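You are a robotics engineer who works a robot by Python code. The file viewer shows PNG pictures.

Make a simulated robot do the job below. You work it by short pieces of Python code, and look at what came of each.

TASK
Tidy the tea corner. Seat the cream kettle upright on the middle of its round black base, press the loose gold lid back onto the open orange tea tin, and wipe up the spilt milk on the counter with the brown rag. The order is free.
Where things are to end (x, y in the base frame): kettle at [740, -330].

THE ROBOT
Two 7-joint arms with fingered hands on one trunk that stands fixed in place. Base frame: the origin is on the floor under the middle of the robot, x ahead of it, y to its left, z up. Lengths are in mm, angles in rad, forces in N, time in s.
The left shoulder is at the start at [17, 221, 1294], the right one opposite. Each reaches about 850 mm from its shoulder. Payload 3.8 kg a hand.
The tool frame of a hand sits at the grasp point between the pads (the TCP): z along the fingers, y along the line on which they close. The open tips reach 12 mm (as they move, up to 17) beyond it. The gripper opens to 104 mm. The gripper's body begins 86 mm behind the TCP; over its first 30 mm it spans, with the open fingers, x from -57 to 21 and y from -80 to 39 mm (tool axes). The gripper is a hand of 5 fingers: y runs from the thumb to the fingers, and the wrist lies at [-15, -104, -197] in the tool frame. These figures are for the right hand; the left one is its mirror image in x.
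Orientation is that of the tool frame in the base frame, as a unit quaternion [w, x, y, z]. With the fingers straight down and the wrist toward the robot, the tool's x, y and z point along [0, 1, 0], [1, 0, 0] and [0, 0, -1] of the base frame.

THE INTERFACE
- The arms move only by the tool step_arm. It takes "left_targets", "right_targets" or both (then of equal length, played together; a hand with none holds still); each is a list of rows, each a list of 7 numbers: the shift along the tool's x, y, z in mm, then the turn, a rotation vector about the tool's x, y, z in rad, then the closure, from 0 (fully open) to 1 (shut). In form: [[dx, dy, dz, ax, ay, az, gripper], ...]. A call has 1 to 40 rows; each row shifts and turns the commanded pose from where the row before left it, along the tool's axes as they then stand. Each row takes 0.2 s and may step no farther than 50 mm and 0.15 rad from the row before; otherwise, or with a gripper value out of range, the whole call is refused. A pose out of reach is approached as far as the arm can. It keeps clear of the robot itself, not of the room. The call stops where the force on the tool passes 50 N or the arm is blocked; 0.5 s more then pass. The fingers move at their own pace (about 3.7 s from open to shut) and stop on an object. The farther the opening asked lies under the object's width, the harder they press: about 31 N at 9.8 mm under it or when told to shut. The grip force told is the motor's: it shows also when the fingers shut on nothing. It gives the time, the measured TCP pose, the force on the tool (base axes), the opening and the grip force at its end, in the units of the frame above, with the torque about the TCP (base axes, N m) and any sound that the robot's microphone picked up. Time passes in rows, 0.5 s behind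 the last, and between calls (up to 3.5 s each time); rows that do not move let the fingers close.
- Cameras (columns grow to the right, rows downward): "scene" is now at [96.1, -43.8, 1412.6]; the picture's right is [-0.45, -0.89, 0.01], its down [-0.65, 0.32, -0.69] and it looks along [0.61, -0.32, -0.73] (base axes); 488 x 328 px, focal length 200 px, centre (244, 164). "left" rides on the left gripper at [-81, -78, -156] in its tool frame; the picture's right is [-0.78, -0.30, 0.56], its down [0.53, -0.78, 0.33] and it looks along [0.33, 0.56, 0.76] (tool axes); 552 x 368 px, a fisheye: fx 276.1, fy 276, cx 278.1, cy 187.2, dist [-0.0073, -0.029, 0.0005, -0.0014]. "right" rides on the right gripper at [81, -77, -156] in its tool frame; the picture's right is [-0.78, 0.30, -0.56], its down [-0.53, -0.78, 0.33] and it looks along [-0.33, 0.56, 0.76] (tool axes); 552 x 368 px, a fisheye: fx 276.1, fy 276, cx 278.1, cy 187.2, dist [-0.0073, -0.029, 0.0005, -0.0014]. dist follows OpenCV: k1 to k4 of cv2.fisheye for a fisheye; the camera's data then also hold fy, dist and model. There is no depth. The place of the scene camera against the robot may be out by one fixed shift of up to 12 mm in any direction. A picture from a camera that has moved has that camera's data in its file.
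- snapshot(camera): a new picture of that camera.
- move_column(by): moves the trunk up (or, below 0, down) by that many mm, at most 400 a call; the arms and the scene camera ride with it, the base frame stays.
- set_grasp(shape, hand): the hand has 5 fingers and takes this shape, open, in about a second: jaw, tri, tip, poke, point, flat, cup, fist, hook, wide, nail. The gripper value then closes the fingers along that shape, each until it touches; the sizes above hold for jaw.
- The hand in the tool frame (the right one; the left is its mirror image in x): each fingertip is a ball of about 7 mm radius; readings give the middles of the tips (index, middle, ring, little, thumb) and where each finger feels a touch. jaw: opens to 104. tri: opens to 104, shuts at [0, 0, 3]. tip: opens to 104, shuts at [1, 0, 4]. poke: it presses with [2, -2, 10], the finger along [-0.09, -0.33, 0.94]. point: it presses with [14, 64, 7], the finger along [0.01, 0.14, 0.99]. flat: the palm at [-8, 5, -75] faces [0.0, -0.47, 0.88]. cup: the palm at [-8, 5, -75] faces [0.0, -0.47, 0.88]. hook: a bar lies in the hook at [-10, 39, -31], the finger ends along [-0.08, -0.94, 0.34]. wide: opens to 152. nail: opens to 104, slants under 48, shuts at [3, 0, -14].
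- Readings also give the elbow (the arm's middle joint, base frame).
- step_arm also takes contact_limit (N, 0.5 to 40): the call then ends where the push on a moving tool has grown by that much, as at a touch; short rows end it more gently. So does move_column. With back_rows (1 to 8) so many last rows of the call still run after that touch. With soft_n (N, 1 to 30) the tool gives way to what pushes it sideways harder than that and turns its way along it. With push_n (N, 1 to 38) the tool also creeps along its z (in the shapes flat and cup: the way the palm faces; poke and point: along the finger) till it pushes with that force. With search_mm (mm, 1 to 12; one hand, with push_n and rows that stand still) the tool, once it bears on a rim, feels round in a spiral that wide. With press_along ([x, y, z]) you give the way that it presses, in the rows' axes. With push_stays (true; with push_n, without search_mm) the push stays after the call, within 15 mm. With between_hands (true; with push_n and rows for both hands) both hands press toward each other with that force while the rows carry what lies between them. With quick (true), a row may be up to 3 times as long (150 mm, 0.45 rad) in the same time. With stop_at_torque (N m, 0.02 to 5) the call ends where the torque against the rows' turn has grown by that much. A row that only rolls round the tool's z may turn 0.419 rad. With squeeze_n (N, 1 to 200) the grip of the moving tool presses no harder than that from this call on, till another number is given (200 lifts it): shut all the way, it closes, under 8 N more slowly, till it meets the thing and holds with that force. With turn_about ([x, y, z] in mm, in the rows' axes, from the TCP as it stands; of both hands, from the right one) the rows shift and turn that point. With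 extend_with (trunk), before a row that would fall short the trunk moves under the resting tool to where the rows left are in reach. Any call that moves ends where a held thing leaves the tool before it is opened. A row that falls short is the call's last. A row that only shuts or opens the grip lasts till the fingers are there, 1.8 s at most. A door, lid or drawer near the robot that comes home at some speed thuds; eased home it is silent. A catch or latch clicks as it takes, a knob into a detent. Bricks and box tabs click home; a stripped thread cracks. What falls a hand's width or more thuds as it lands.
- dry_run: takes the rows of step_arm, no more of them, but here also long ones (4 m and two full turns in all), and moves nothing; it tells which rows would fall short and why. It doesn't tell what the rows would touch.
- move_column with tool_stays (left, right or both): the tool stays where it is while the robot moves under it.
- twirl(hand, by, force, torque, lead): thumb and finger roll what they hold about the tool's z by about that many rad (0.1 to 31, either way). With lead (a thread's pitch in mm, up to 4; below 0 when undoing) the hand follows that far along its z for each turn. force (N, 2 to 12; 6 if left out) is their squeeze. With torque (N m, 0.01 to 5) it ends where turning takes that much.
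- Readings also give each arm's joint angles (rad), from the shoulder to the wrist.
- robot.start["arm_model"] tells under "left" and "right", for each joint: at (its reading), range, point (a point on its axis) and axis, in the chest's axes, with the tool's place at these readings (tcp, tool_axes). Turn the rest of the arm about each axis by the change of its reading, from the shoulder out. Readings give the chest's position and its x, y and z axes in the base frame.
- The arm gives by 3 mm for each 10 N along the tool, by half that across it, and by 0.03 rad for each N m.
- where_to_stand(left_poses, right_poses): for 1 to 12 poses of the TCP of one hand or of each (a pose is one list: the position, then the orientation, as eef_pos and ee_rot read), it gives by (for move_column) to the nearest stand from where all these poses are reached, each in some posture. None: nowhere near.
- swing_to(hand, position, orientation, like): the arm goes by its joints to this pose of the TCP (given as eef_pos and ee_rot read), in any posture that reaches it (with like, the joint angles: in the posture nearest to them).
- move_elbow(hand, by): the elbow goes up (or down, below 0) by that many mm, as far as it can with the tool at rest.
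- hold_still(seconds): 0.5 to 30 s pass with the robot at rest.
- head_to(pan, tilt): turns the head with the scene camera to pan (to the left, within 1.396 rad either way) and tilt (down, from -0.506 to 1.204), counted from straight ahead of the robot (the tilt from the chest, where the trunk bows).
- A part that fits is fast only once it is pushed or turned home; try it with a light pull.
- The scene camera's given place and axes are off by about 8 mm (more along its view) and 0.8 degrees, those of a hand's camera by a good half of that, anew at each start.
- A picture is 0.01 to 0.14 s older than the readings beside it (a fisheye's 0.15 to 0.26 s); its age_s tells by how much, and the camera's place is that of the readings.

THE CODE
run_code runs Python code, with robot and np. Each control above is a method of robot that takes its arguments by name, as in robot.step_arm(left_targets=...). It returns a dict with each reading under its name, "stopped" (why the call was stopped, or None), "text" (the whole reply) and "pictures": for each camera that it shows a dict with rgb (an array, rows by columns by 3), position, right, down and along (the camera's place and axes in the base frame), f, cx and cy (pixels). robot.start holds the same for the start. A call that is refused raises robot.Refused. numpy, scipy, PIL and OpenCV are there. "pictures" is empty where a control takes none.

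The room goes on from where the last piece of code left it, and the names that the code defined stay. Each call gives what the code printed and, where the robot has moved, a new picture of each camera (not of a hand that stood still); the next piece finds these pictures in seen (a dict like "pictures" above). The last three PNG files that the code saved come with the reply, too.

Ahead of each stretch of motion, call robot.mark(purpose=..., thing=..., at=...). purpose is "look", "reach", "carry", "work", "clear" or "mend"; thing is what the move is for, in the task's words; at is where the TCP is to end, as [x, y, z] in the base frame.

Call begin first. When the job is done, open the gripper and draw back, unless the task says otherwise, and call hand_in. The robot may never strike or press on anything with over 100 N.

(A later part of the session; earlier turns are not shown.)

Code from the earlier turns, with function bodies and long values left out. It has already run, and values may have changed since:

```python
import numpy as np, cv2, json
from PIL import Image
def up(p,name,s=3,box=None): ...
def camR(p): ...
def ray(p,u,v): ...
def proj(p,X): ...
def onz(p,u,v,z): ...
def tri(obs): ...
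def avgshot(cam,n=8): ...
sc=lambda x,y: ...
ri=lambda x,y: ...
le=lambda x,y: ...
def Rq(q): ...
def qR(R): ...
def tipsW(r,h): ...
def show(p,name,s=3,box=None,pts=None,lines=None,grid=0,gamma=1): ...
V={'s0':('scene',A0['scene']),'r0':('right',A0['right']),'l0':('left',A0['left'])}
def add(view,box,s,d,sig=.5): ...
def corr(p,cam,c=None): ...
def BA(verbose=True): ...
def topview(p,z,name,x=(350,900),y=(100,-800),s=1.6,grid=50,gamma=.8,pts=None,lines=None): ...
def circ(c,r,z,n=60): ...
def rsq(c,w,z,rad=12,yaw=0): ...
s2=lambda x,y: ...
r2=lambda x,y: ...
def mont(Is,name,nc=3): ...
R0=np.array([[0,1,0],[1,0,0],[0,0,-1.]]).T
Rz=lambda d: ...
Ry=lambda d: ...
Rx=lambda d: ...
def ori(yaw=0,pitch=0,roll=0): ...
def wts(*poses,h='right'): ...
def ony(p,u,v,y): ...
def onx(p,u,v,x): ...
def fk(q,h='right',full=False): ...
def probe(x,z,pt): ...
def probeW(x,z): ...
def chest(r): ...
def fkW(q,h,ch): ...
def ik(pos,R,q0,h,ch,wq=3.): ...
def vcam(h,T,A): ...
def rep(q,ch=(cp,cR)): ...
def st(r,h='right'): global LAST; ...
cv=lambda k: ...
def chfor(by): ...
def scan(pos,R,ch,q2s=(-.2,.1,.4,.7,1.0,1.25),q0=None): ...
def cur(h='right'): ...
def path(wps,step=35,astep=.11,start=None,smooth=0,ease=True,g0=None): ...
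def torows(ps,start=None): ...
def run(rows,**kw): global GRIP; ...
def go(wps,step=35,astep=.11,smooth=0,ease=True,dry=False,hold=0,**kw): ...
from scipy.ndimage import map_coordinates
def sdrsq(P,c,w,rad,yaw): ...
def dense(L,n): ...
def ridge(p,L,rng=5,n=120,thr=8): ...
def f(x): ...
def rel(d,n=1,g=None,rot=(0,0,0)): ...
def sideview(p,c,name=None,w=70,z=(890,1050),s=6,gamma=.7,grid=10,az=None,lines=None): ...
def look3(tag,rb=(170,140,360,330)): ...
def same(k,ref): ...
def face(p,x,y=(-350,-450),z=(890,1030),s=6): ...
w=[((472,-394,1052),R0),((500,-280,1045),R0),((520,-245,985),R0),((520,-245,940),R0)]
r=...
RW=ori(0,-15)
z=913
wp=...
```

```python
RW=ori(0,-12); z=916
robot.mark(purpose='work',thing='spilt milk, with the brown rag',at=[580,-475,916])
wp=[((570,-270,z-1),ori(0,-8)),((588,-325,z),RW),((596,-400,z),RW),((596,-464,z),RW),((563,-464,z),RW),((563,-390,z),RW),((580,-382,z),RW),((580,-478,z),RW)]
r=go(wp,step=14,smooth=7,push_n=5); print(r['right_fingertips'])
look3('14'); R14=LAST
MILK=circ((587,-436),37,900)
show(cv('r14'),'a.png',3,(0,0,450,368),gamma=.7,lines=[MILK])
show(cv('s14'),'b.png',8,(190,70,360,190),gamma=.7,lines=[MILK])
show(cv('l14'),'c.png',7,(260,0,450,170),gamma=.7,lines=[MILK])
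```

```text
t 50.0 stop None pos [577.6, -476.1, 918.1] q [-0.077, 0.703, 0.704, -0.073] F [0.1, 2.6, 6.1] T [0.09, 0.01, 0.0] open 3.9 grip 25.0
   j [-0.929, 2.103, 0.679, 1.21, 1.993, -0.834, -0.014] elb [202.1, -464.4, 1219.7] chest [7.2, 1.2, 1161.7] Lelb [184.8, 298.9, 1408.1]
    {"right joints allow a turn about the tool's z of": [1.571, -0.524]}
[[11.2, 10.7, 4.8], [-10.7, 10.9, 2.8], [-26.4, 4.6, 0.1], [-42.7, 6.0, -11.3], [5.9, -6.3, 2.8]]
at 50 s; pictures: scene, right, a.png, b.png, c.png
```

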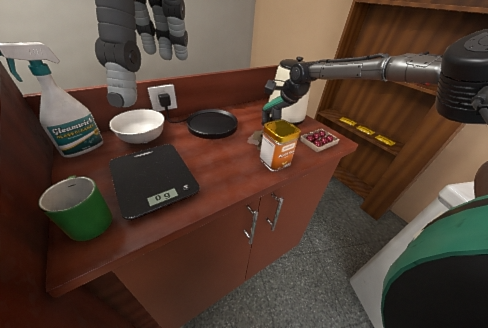

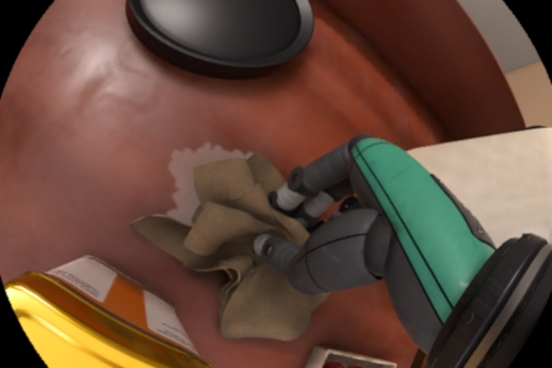

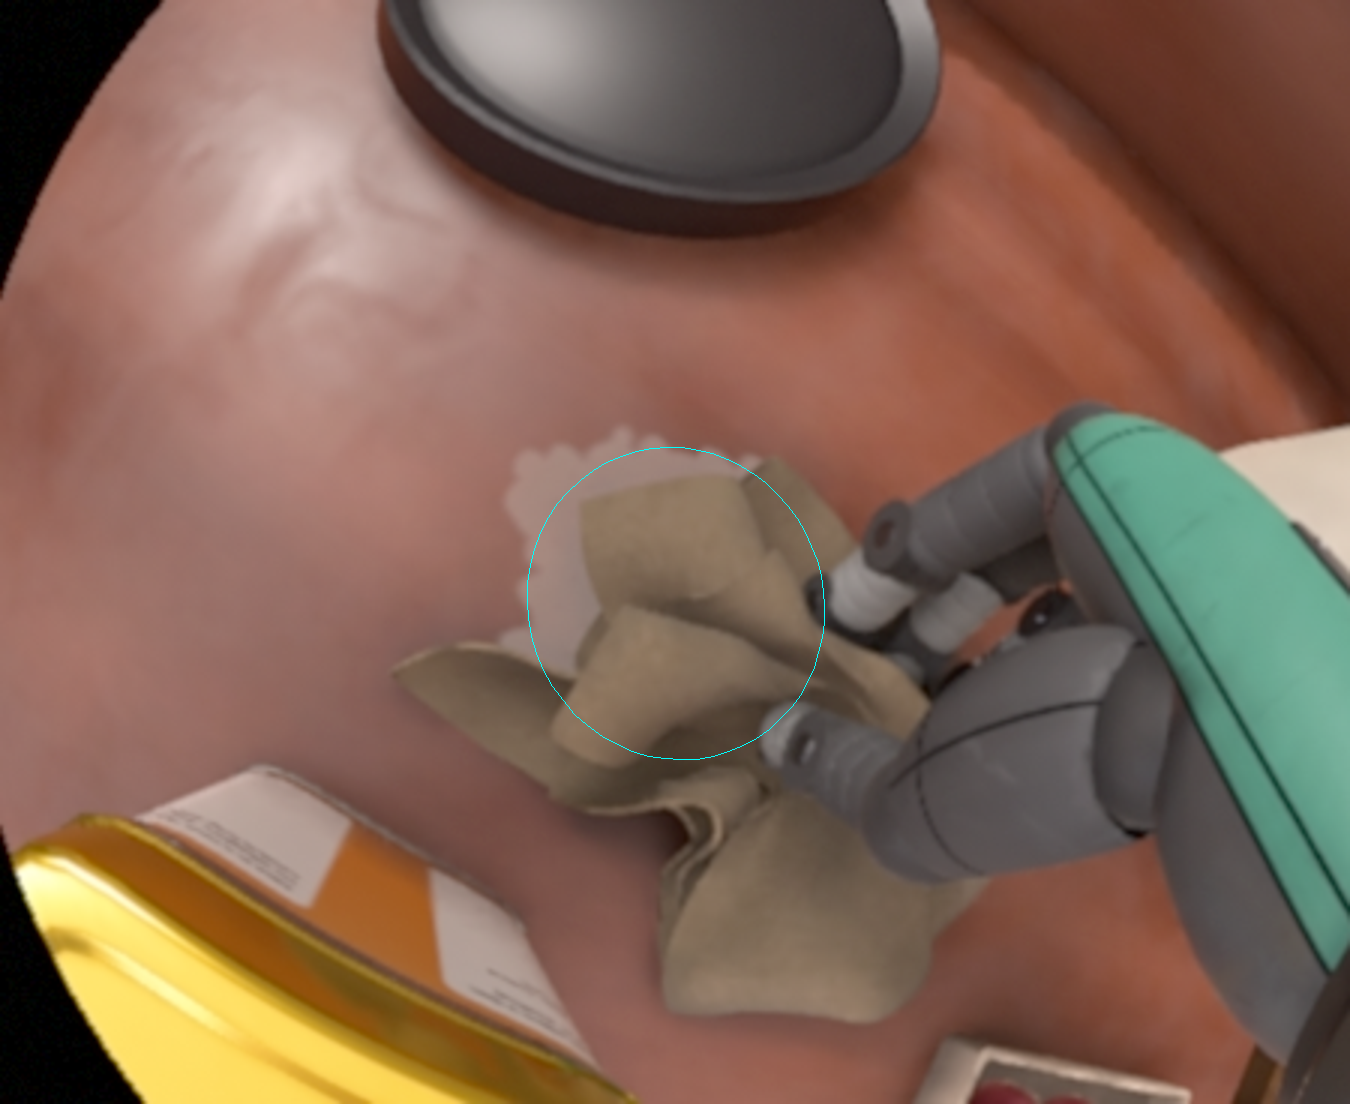

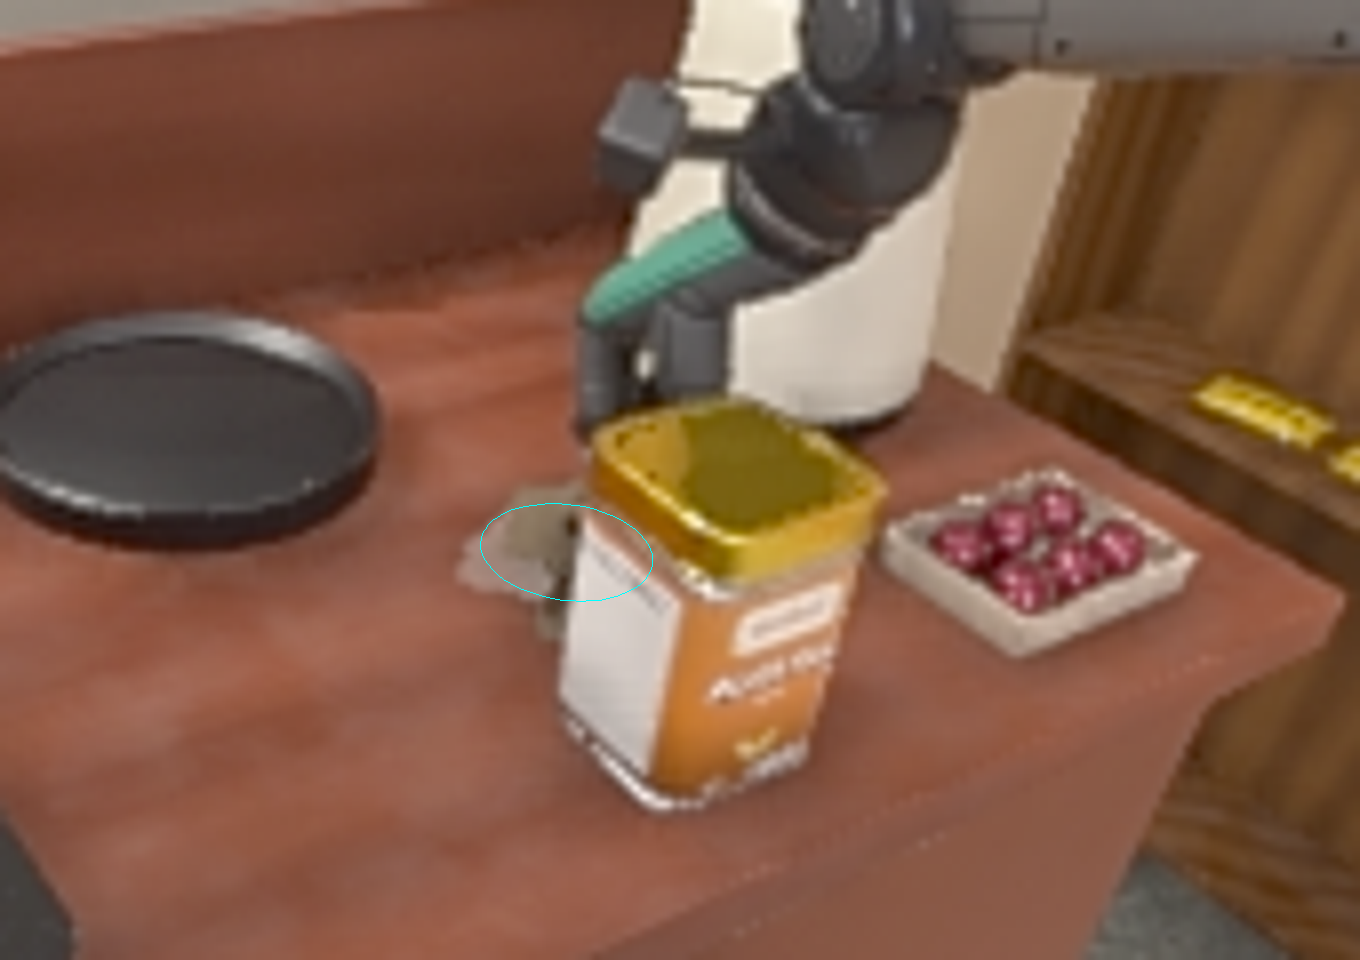

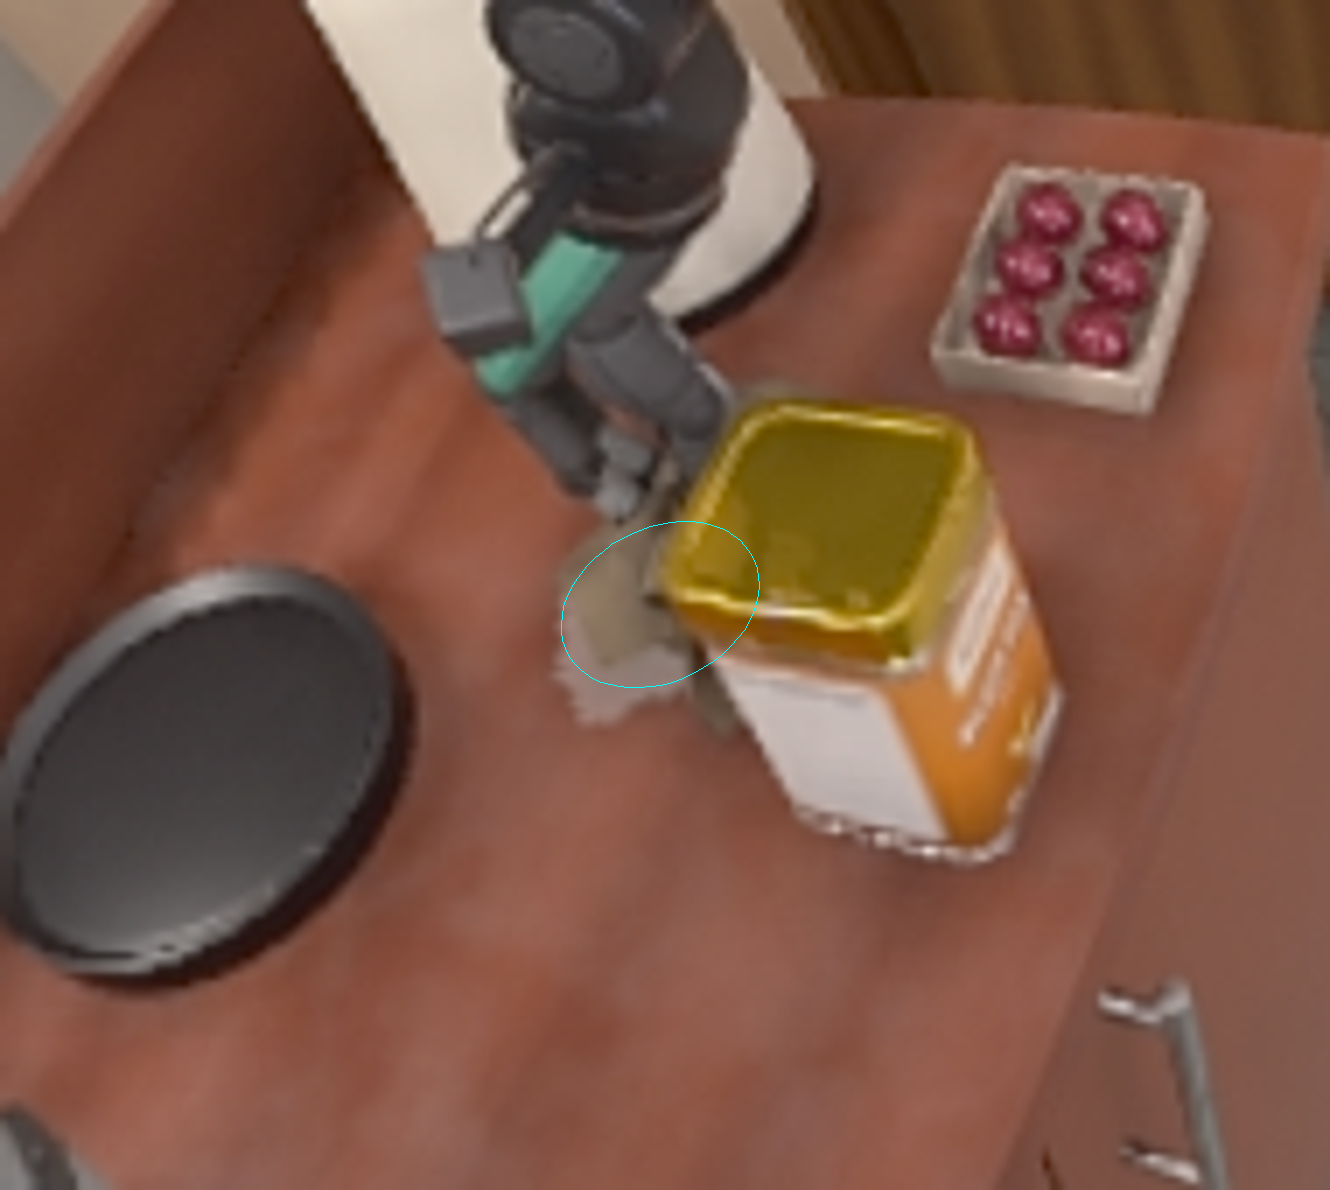

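```python
z=cur()[0][2]
wp=[((606,-470,z),RW),((606,-376,z),RW),((572,-372,z),RW),((562,-385,z),RW),((562,-470,z),RW),((590,-470,z),RW),((592,-372,z),RW),((577,-370,z),RW),((574,-484,z),RW)]
go(wp,step=15,smooth=6,dry=True)
r=go(wp,step=15,smooth=6,push_n=5); print(r['right_fingertips'])
look3('15'); R15=LAST
show(cv('r15'),'a.png',3,(0,0,450,368),gamma=.7,lines=[MILK])
mont([topview(cv(k),900,None,x=(480,700),y=(-320,-580),s=2.8,grid=20) for k in('r14','r15')],'b.png',2)
show(cv('l15'),'c.png',7,(260,0,450,170),gamma=.7,lines=[MILK])
```

```text
37 every row is in reach
right fingertips at the last pose, as now bent (base frame): [[583.0, -475.0, 907.0], [584.0, -497.0, 909.0], [578.0, -513.0, 913.0], [582.0, -529.0, 925.0], [566.0, -480.0, 914.0]]
t 58.1 stop None pos [573.2, -484.3, 916.3] q [-0.072, 0.704, 0.702, -0.076] F [-0.2, 2.4, 4.8] T [0.04, -0.03, -0.01] open 1.9 grip 25.3
   j [-0.897, 2.094, 0.635, 1.216, 2.0, -0.822, -0.026] elb [196.6, -463.9, 1220.5] chest [7.4, 1.0, 1161.7] Lelb [184.8, 298.9, 1408.1]
    {"right joints allow a turn about the tool's z of": [1.571, -0.524]}
[[8.4, 11.9, 5.7], [-11.7, 11.3, 4.1], [-26.5, 2.6, 0.1], [-42.0, 5.0, -11.5], [4.1, -7.1, 2.8]]
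at 58 s; pictures: scene, right, a.png, b.png, c.png
```

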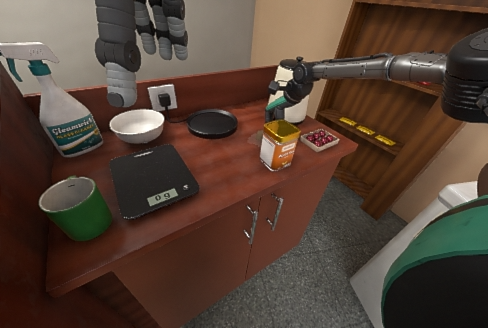

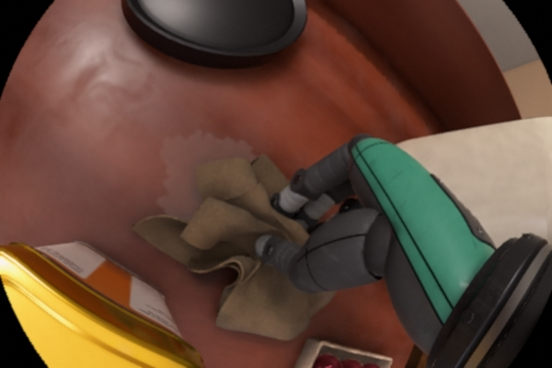

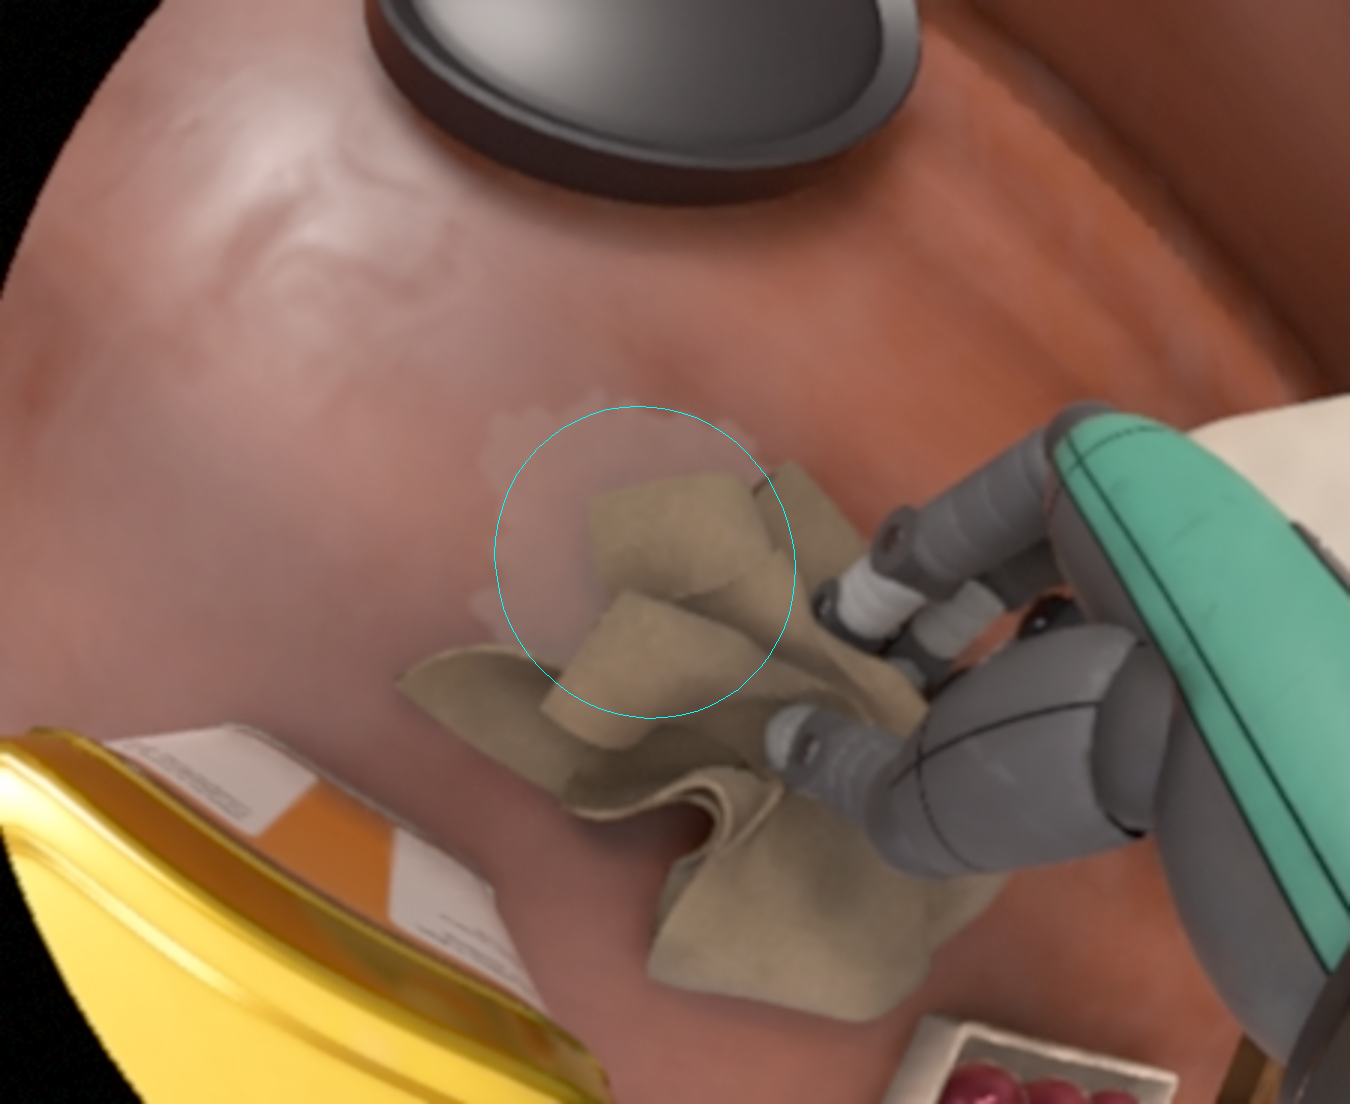

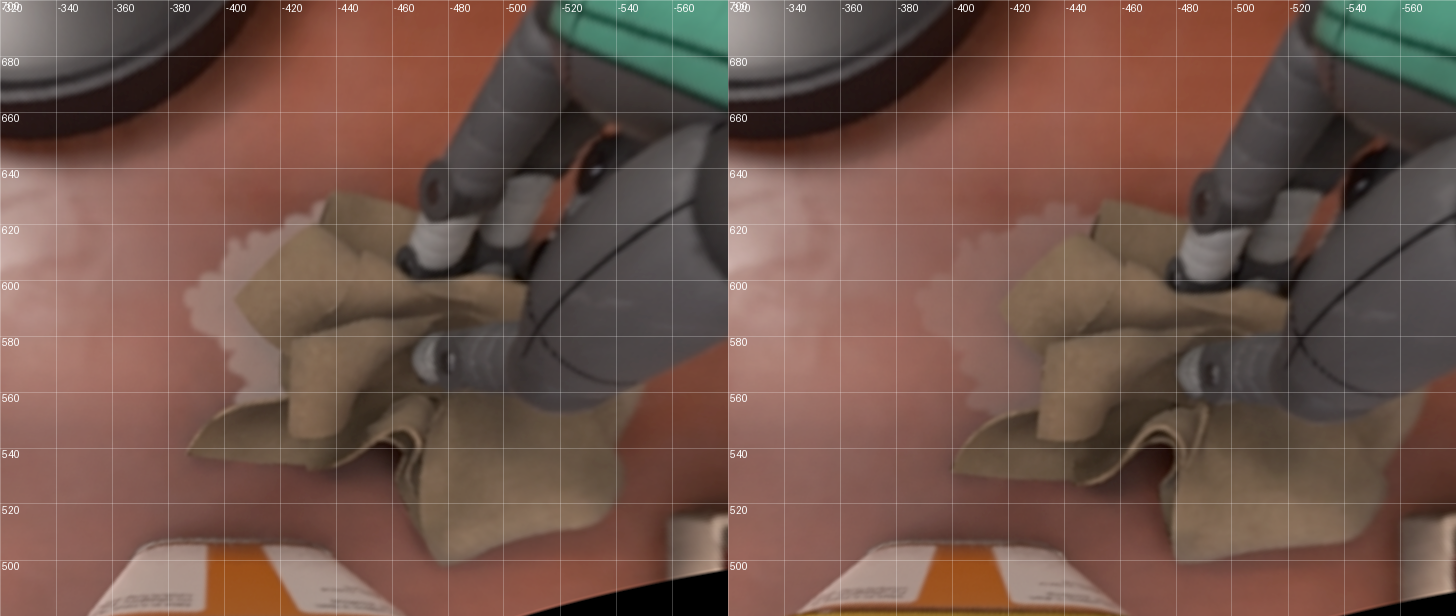

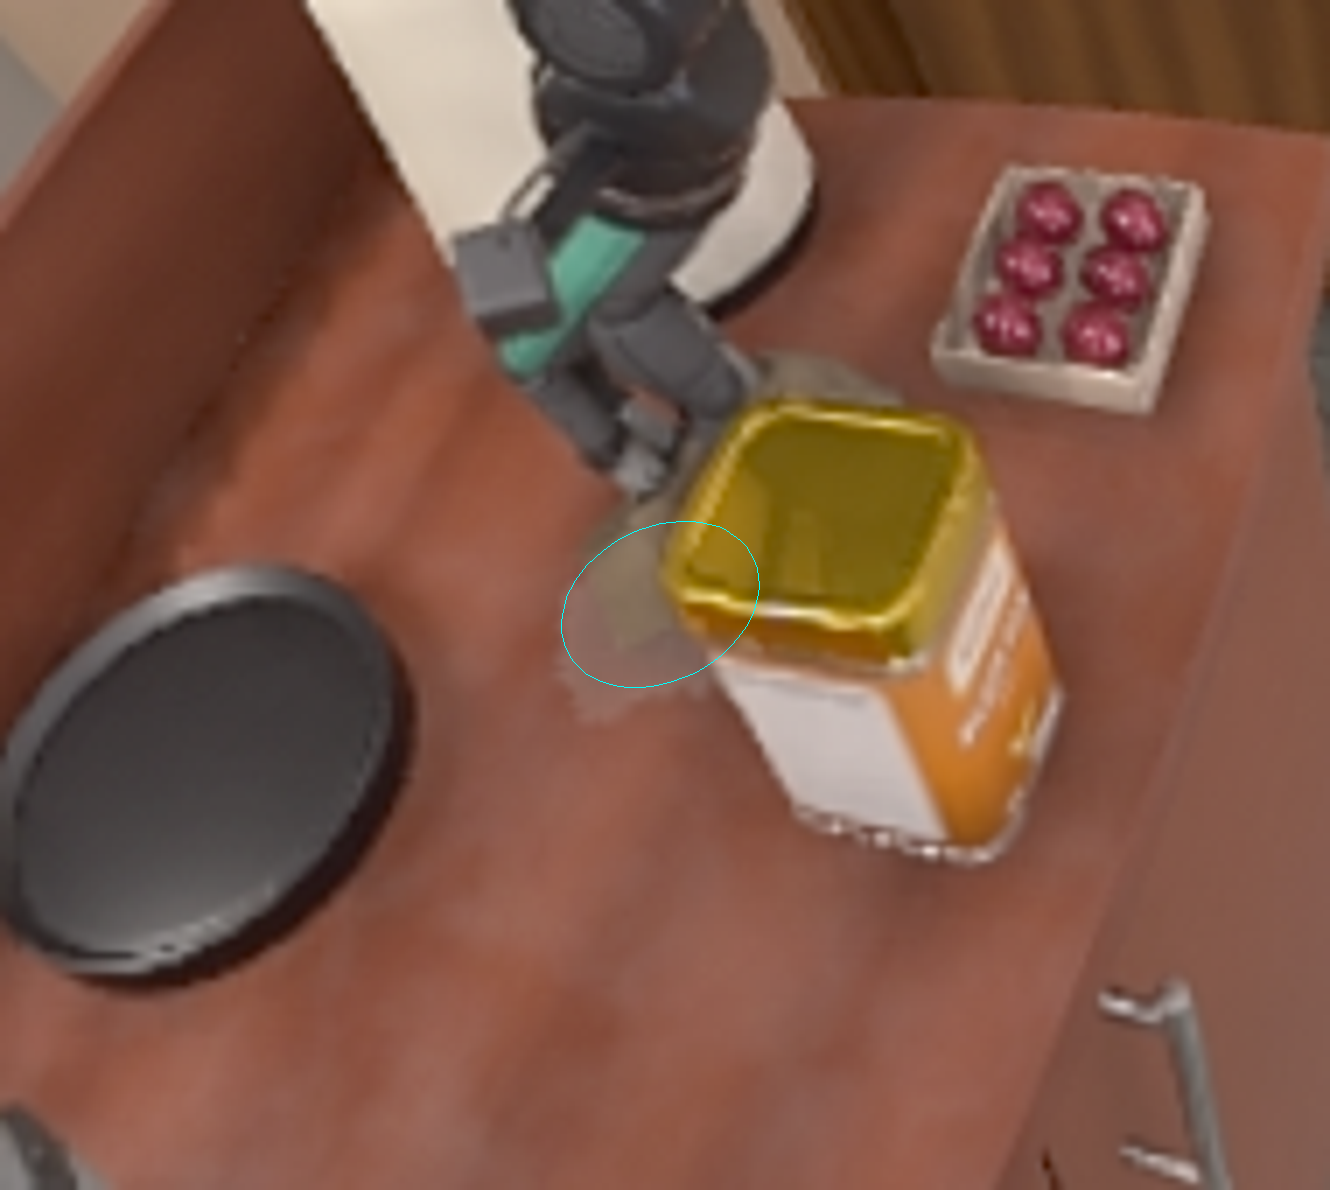

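```python
def film(k):
    out=[]
    for X in ([594,-396],[606,-406],[562,-413],[620,-428]),([594,-380],[615,-394],[560,-399],[632,-420]):
        p=cv(k); uv=proj(p,[x+[900] for x in X]); g=cv2.GaussianBlur(p['rgb'].astype(np.float32),(0,0),1.2)
        out.append([map_coordinates(g[...,2]/g[...,0].clip(1),[uv[:,1],uv[:,0]],order=1)])
    return (np.array(out[0])-out[1]).round(3)*100
print(film('r14'),film('r15'))
z=cur()[0][2]
wp=[((584+23*np.sin(t),-424-48*np.cos(t),z),RW) for t in np.linspace(.5,2*np.pi*3-.6,50)]+[((573,-484,z),RW)]
r=go(wp,step=18.5,smooth=3,push_n=6); print(r['right_fingertips'])
look3('16'); R16=LAST; print(film('r16'))
show(cv('r16'),'a.png',3,(0,0,450,368),gamma=.7)
mont([topview(cv(k),900,None,x=(480,700),y=(-320,-580),s=2.8,grid=20) for k in('r15','r16')],'b.png',2)
show(cv('l16'),'c.png',7,(260,0,450,170),gamma=.7)
```

```text
[[14.3 17.4 20.6 28.4]] [[ 2.5  6.1  8.9 18.8]]
Traceback (most recent call last):
  File "code36", line 11, in <module>
    r=go(wp,step=18.5,smooth=3,push_n=6); print(r['right_fingertips'])
  File "code15", line 33, in go
    return run(rows,**kw)
  File "code15", line 29, in run
    r=robot.step_arm(right_targets=rows,**kw); GRIP=rows[-1][6]; st(r); return r
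Refused: the rows must be a list of 1 to 40 entries
at 58 s; pictures: none, as the robot has not moved
```

```python
stp=19
while len(path(wp,stp,smooth=3))>40: stp+=.5
r=go(wp,step=stp,smooth=3,push_n=6); print(r['right_fingertips'])
look3('16'); R16=LAST; print(film('r16'))
show(cv('r16'),'a.png',3,(0,0,450,368),gamma=.7)
mont([topview(cv(k),900,None,x=(480,700),y=(-320,-580),s=2.8,grid=20) for k in('r15','r16')],'b.png',2)
show(cv('l16'),'c.png',7,(260,0,450,170),gamma=.7)
```

```text
t 66.5 stop None pos [572.8, -484.8, 916.7] q [-0.076, 0.703, 0.703, -0.072] F [0.7, 3.3, 7.4] T [0.06, 0.02, 0.0] open 1.9 grip 25.2
   j [-0.883, 2.107, 0.599, 1.213, 2.047, -0.81, -0.047] elb [201.4, -464.0, 1224.6] chest [7.1, 1.4, 1161.8] Lelb [184.8, 298.9, 1408.1]
    {"right joints allow a turn about the tool's z of": [1.571, -0.524]}
[[8.4, 11.9, 5.7], [-11.5, 10.2, 4.4], [-26.5, 2.6, 0.1], [-42.0, 5.0, -11.5], [4.1, -7.1, 2.8]]
[[-1.  -0.2  1.  13.1]]
at 67 s; pictures: scene, a.png, b.png, c.png
```

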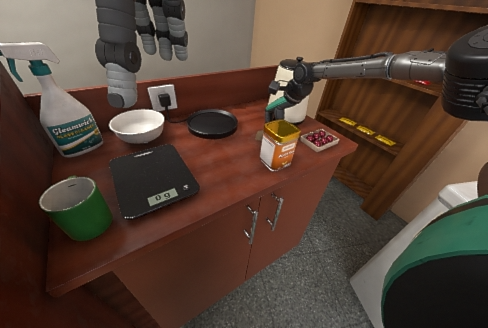

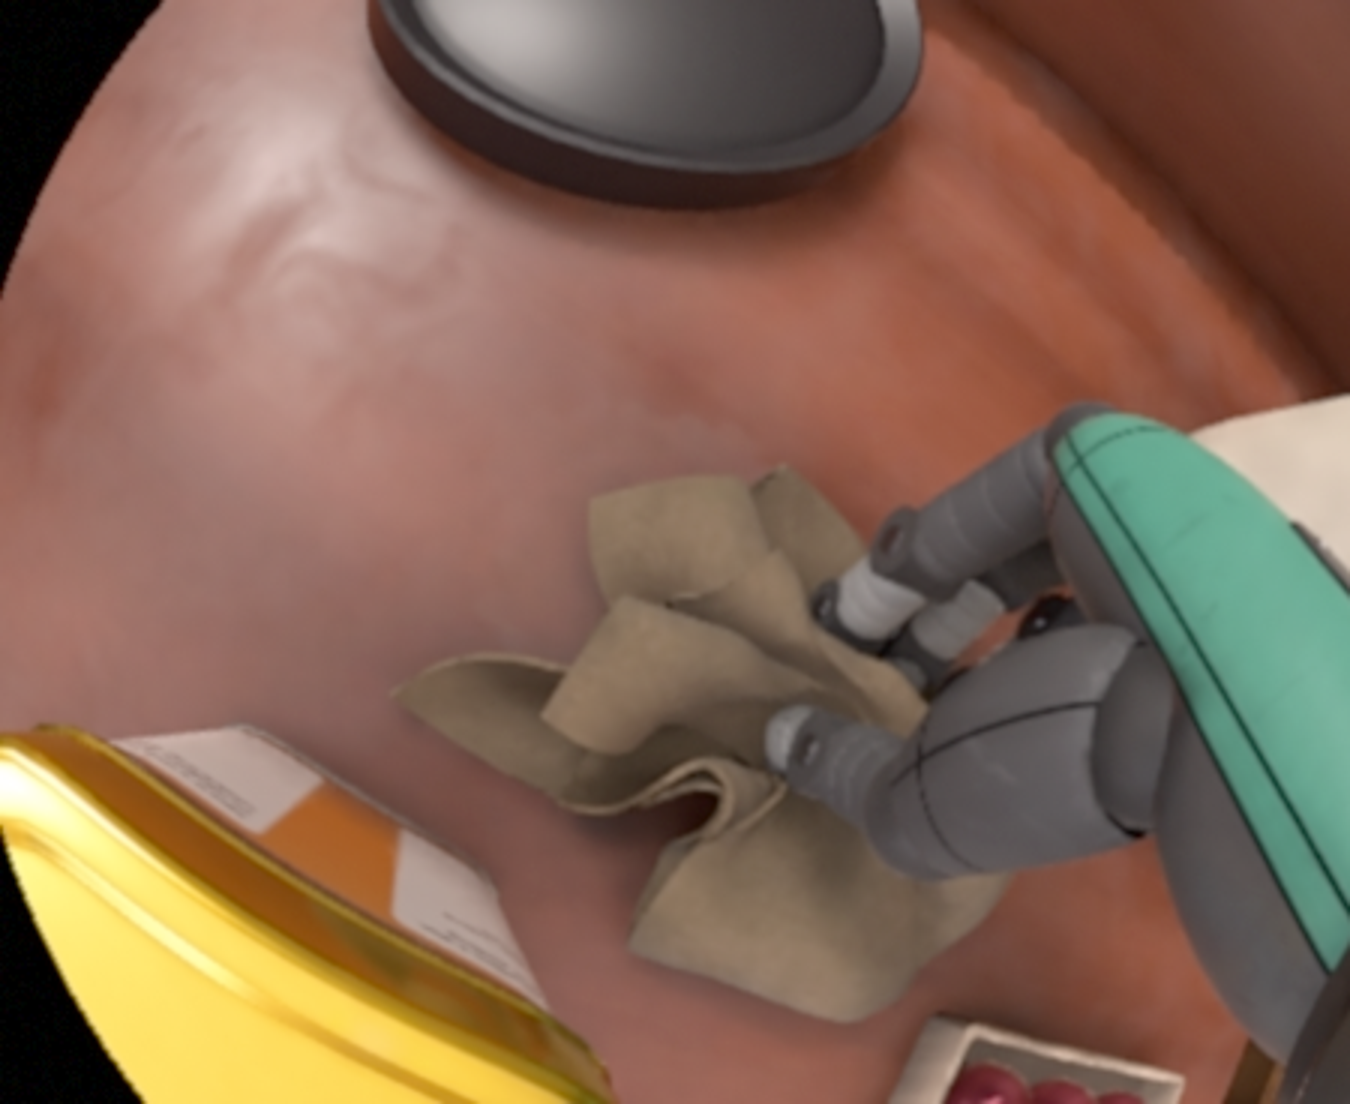

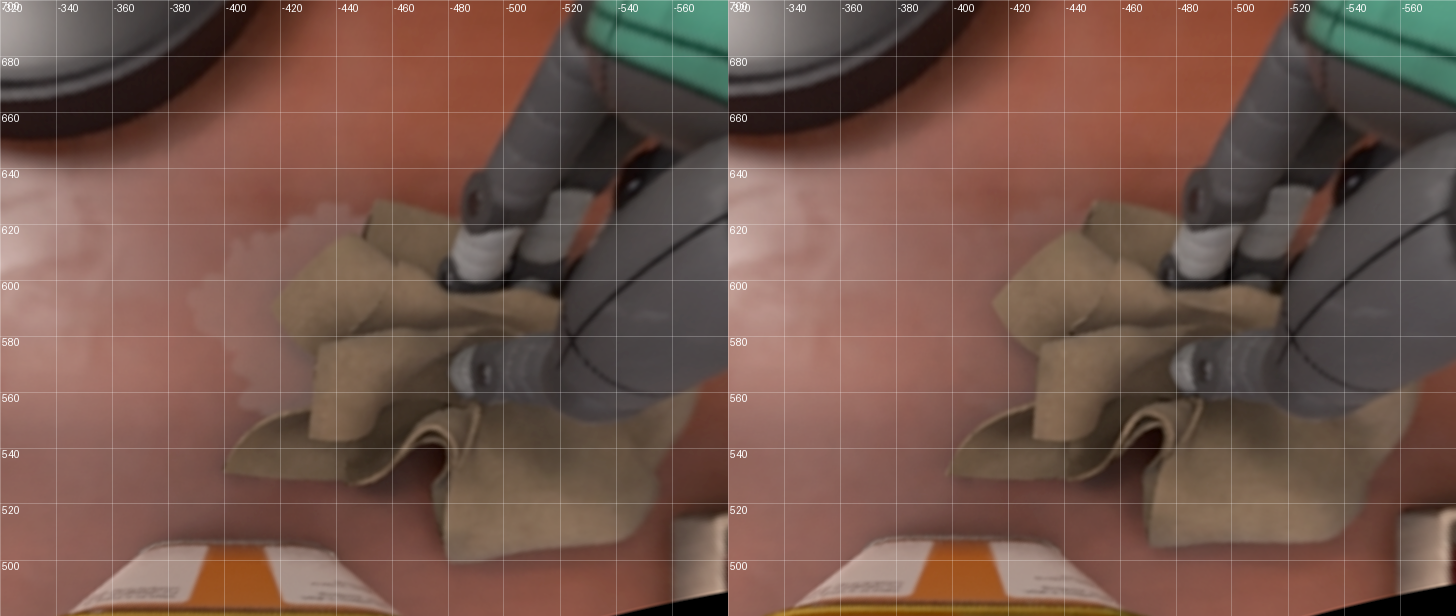

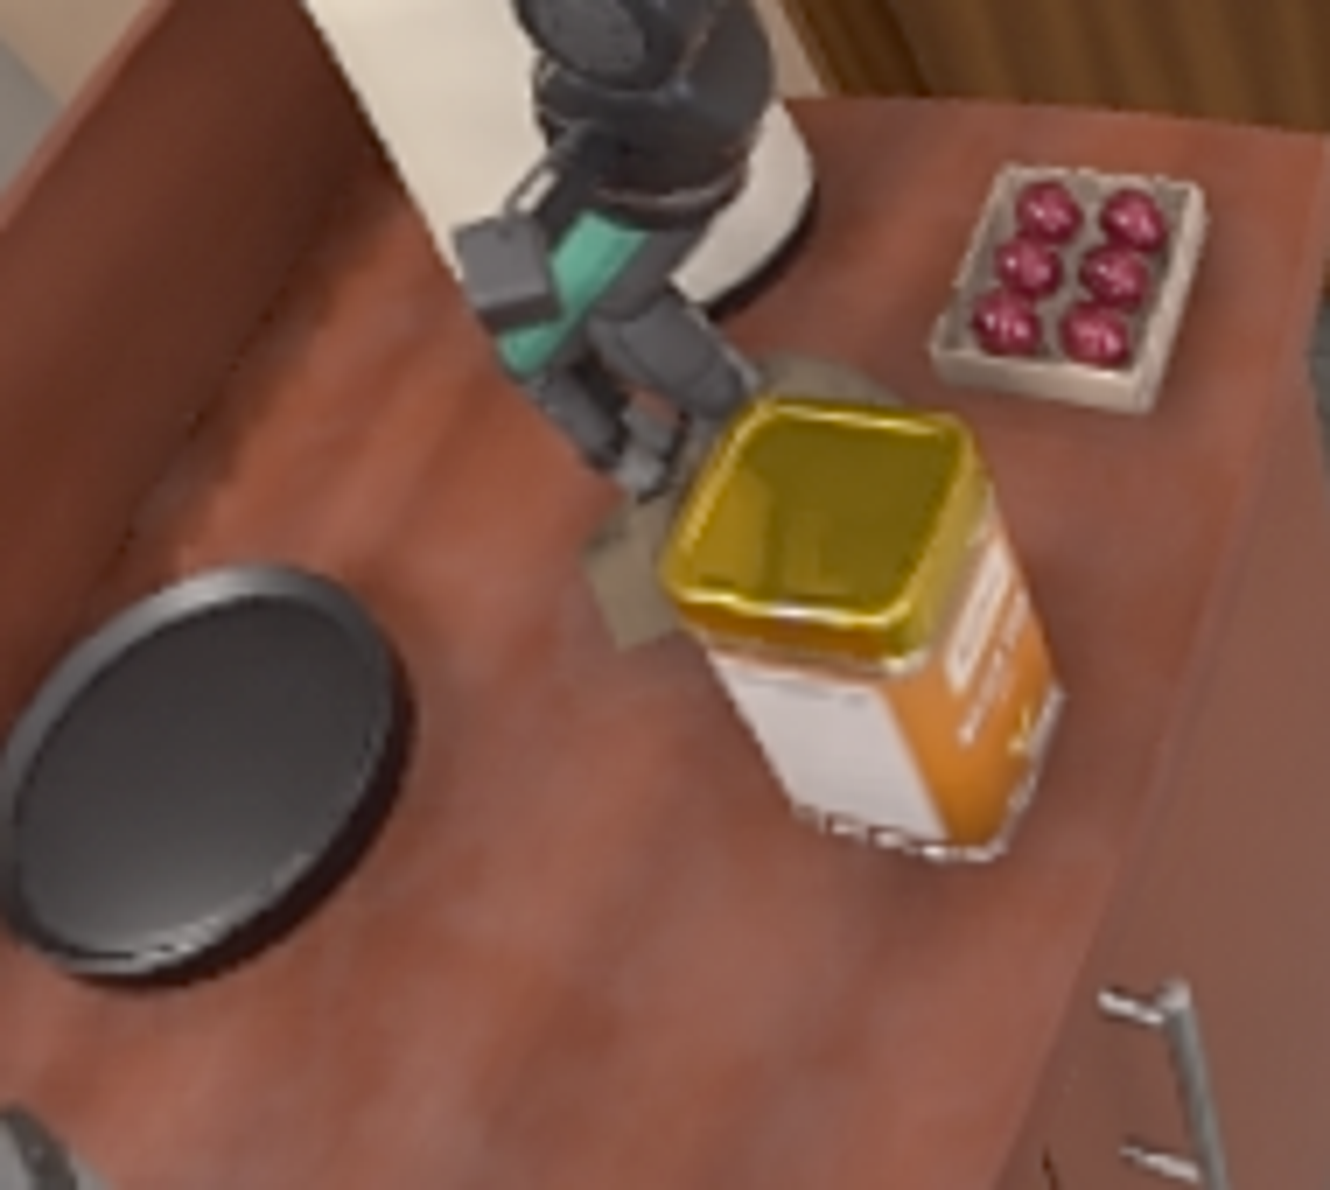

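```python
z=cur()[0][2]
wp=[(p+(z,),RW) for p in [(606,-474),(616,-452),(615,-412),(596,-392),(566,-410),(562,-455),(584,-474),(612,-462),(616,-440),(613,-408),(598,-404),(590,-440),(570,-486)]]
go(wp,step=16,smooth=5,dry=True)
r=go(wp,step=16,smooth=5,push_n=6); print(r['right_fingertips'])
V['r17']=('right',avgshot('right',16)); R17=LAST; print(film('r17'))
def enh(I,k=4):
    a=np.array(I).astype(np.float32)[...,2]; return Image.fromarray(np.clip(128+k*3*(cv2.GaussianBlur(a,(0,0),1.5)-cv2.GaussianBlur(a,(0,0),14)),0,255).astype(np.uint8)).convert('RGB')
Is=[topview(cv(k),900,None,x=(520,670),y=(-350,-520),s=2.9,grid=500) for k in('r15','r16','r17')]
mont(Is+[enh(i) for i in Is],'b.png',3)
```

```text
29 every row is in reach
right fingertips at the last pose, as now bent (base frame): [[581.0, -478.0, 905.0], [579.0, -498.0, 907.0], [573.0, -513.0, 913.0], [578.0, -528.0, 924.0], [563.0, -481.0, 913.0]]
t 73.0 stop None pos [571.6, -485.3, 917.0] q [-0.073, 0.704, 0.703, -0.073] F [0.8, 2.2, 3.3] T [0.05, -0.04, -0.01] open 0.3 grip 25.1
   j [-0.864, 2.101, 0.583, 1.225, 2.039, -0.808, -0.042] elb [195.7, -464.6, 1223.5] chest [7.7, 0.9, 1161.7] Lelb [185.1, 297.6, 1405.5]
    {"right joints allow a turn about the tool's z of": [1.571, -0.698]}
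[[8.1, 10.8, 5.8], [-11.1, 9.9, 4.5], [-27.6, 2.8, 0.8], [-41.8, 4.4, -11.1], [4.2, -8.1, 2.8]]
[[-3.3 -2.3 -0.1 10.4]]
at 81 s; pictures: scene, b.png
```

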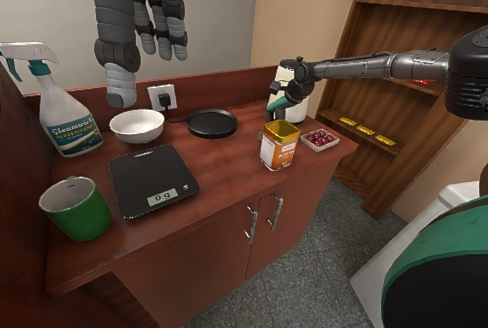

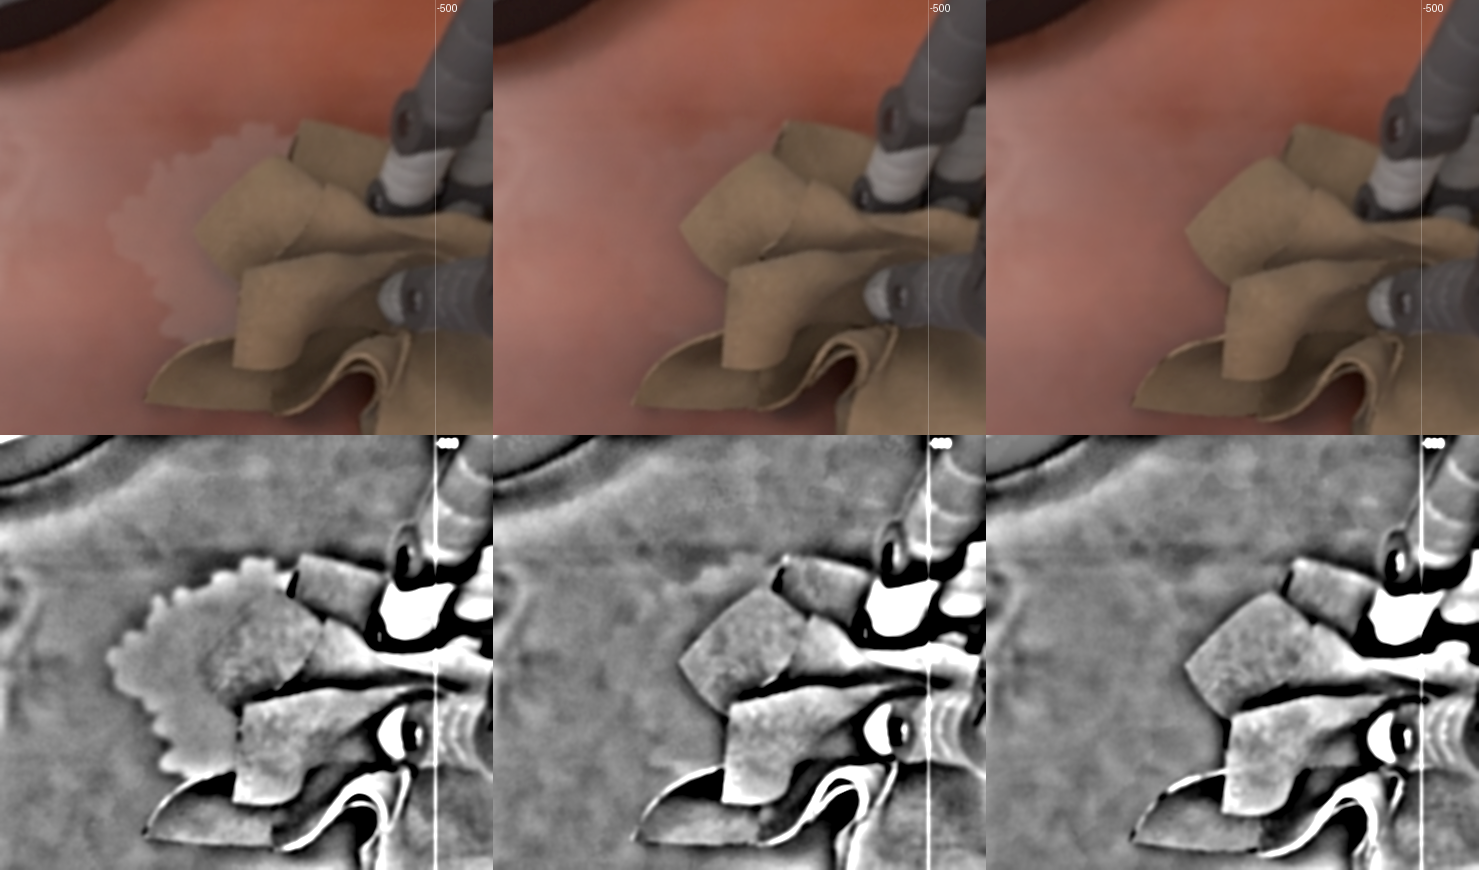

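```python
z=cur()[0][2]
robot.mark(purpose='carry',thing='brown rag',at=[522,-247,914])
wp=[((568,-400,z),RW),((580,-320,z),RW),((566,-268,z-1),ori(0,-8)),((522,-247,z-3),R0)]
r=go(wp,step=22,smooth=10,push_n=3.5)
if not r['stopped']:
    robot.mark(purpose='clear',thing='brown rag',at=[522,-247,975])
    r=run(rel((0,0,2),1,g=.7)+rel((0,0,0),1,g=.35)+rel((0,0,12),1,g=.25)+rel((0,0,22),1,g=.15)+rel((0,0,22),1,g=.1)+rel((0,0,10),1,g=.1),squeeze_n=200)
for c in('right','left','scene'): V[c[0]+'18']=(c,avgshot(c,2))
R18=LAST
show(cv('r18'),'a.png',3,(0,0,552,368),gamma=.7)
show(cv('s18'),'b.png',8,(170,90,340,210),gamma=.7)
```

```text
t 85.5 stop None pos [522.6, -249.4, 917.8] q [0.001, 0.708, 0.707, -0.004] F [0.9, -0.3, 3.7] T [-0.02, -0.01, 0.01] open 0.4 grip 24.9
   j [-0.546, 2.351, 0.342, 2.042, 1.131, -0.578, 1.374] elb [201.3, -422.1, 1304.4] chest [7.2, 0.6, 1161.7] Lelb [185.1, 297.6, 1405.5]
    {"right joints allow a turn about the tool's z of": [1.745, -0.175]}
t 88.2 stop None pos [520.4, -248.3, 983.0] q [-0.001, 0.707, 0.707, -0.002] F [0.3, 0.2, -0.5] T [0.0, 0.03, 0.0] open 94.3 grip 0.0
   j [-0.379, 2.314, 0.368, 2.049, 1.412, -0.667, 1.121] elb [172.6, -430.2, 1320.0] chest [7.3, 0.7, 1161.8] Lelb [185.1, 297.6, 1405.5]
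    {"right joints allow a turn about the tool's z of": [1.92, -2.618]}
at 88 s; pictures: scene, right, a.png, b.png
```

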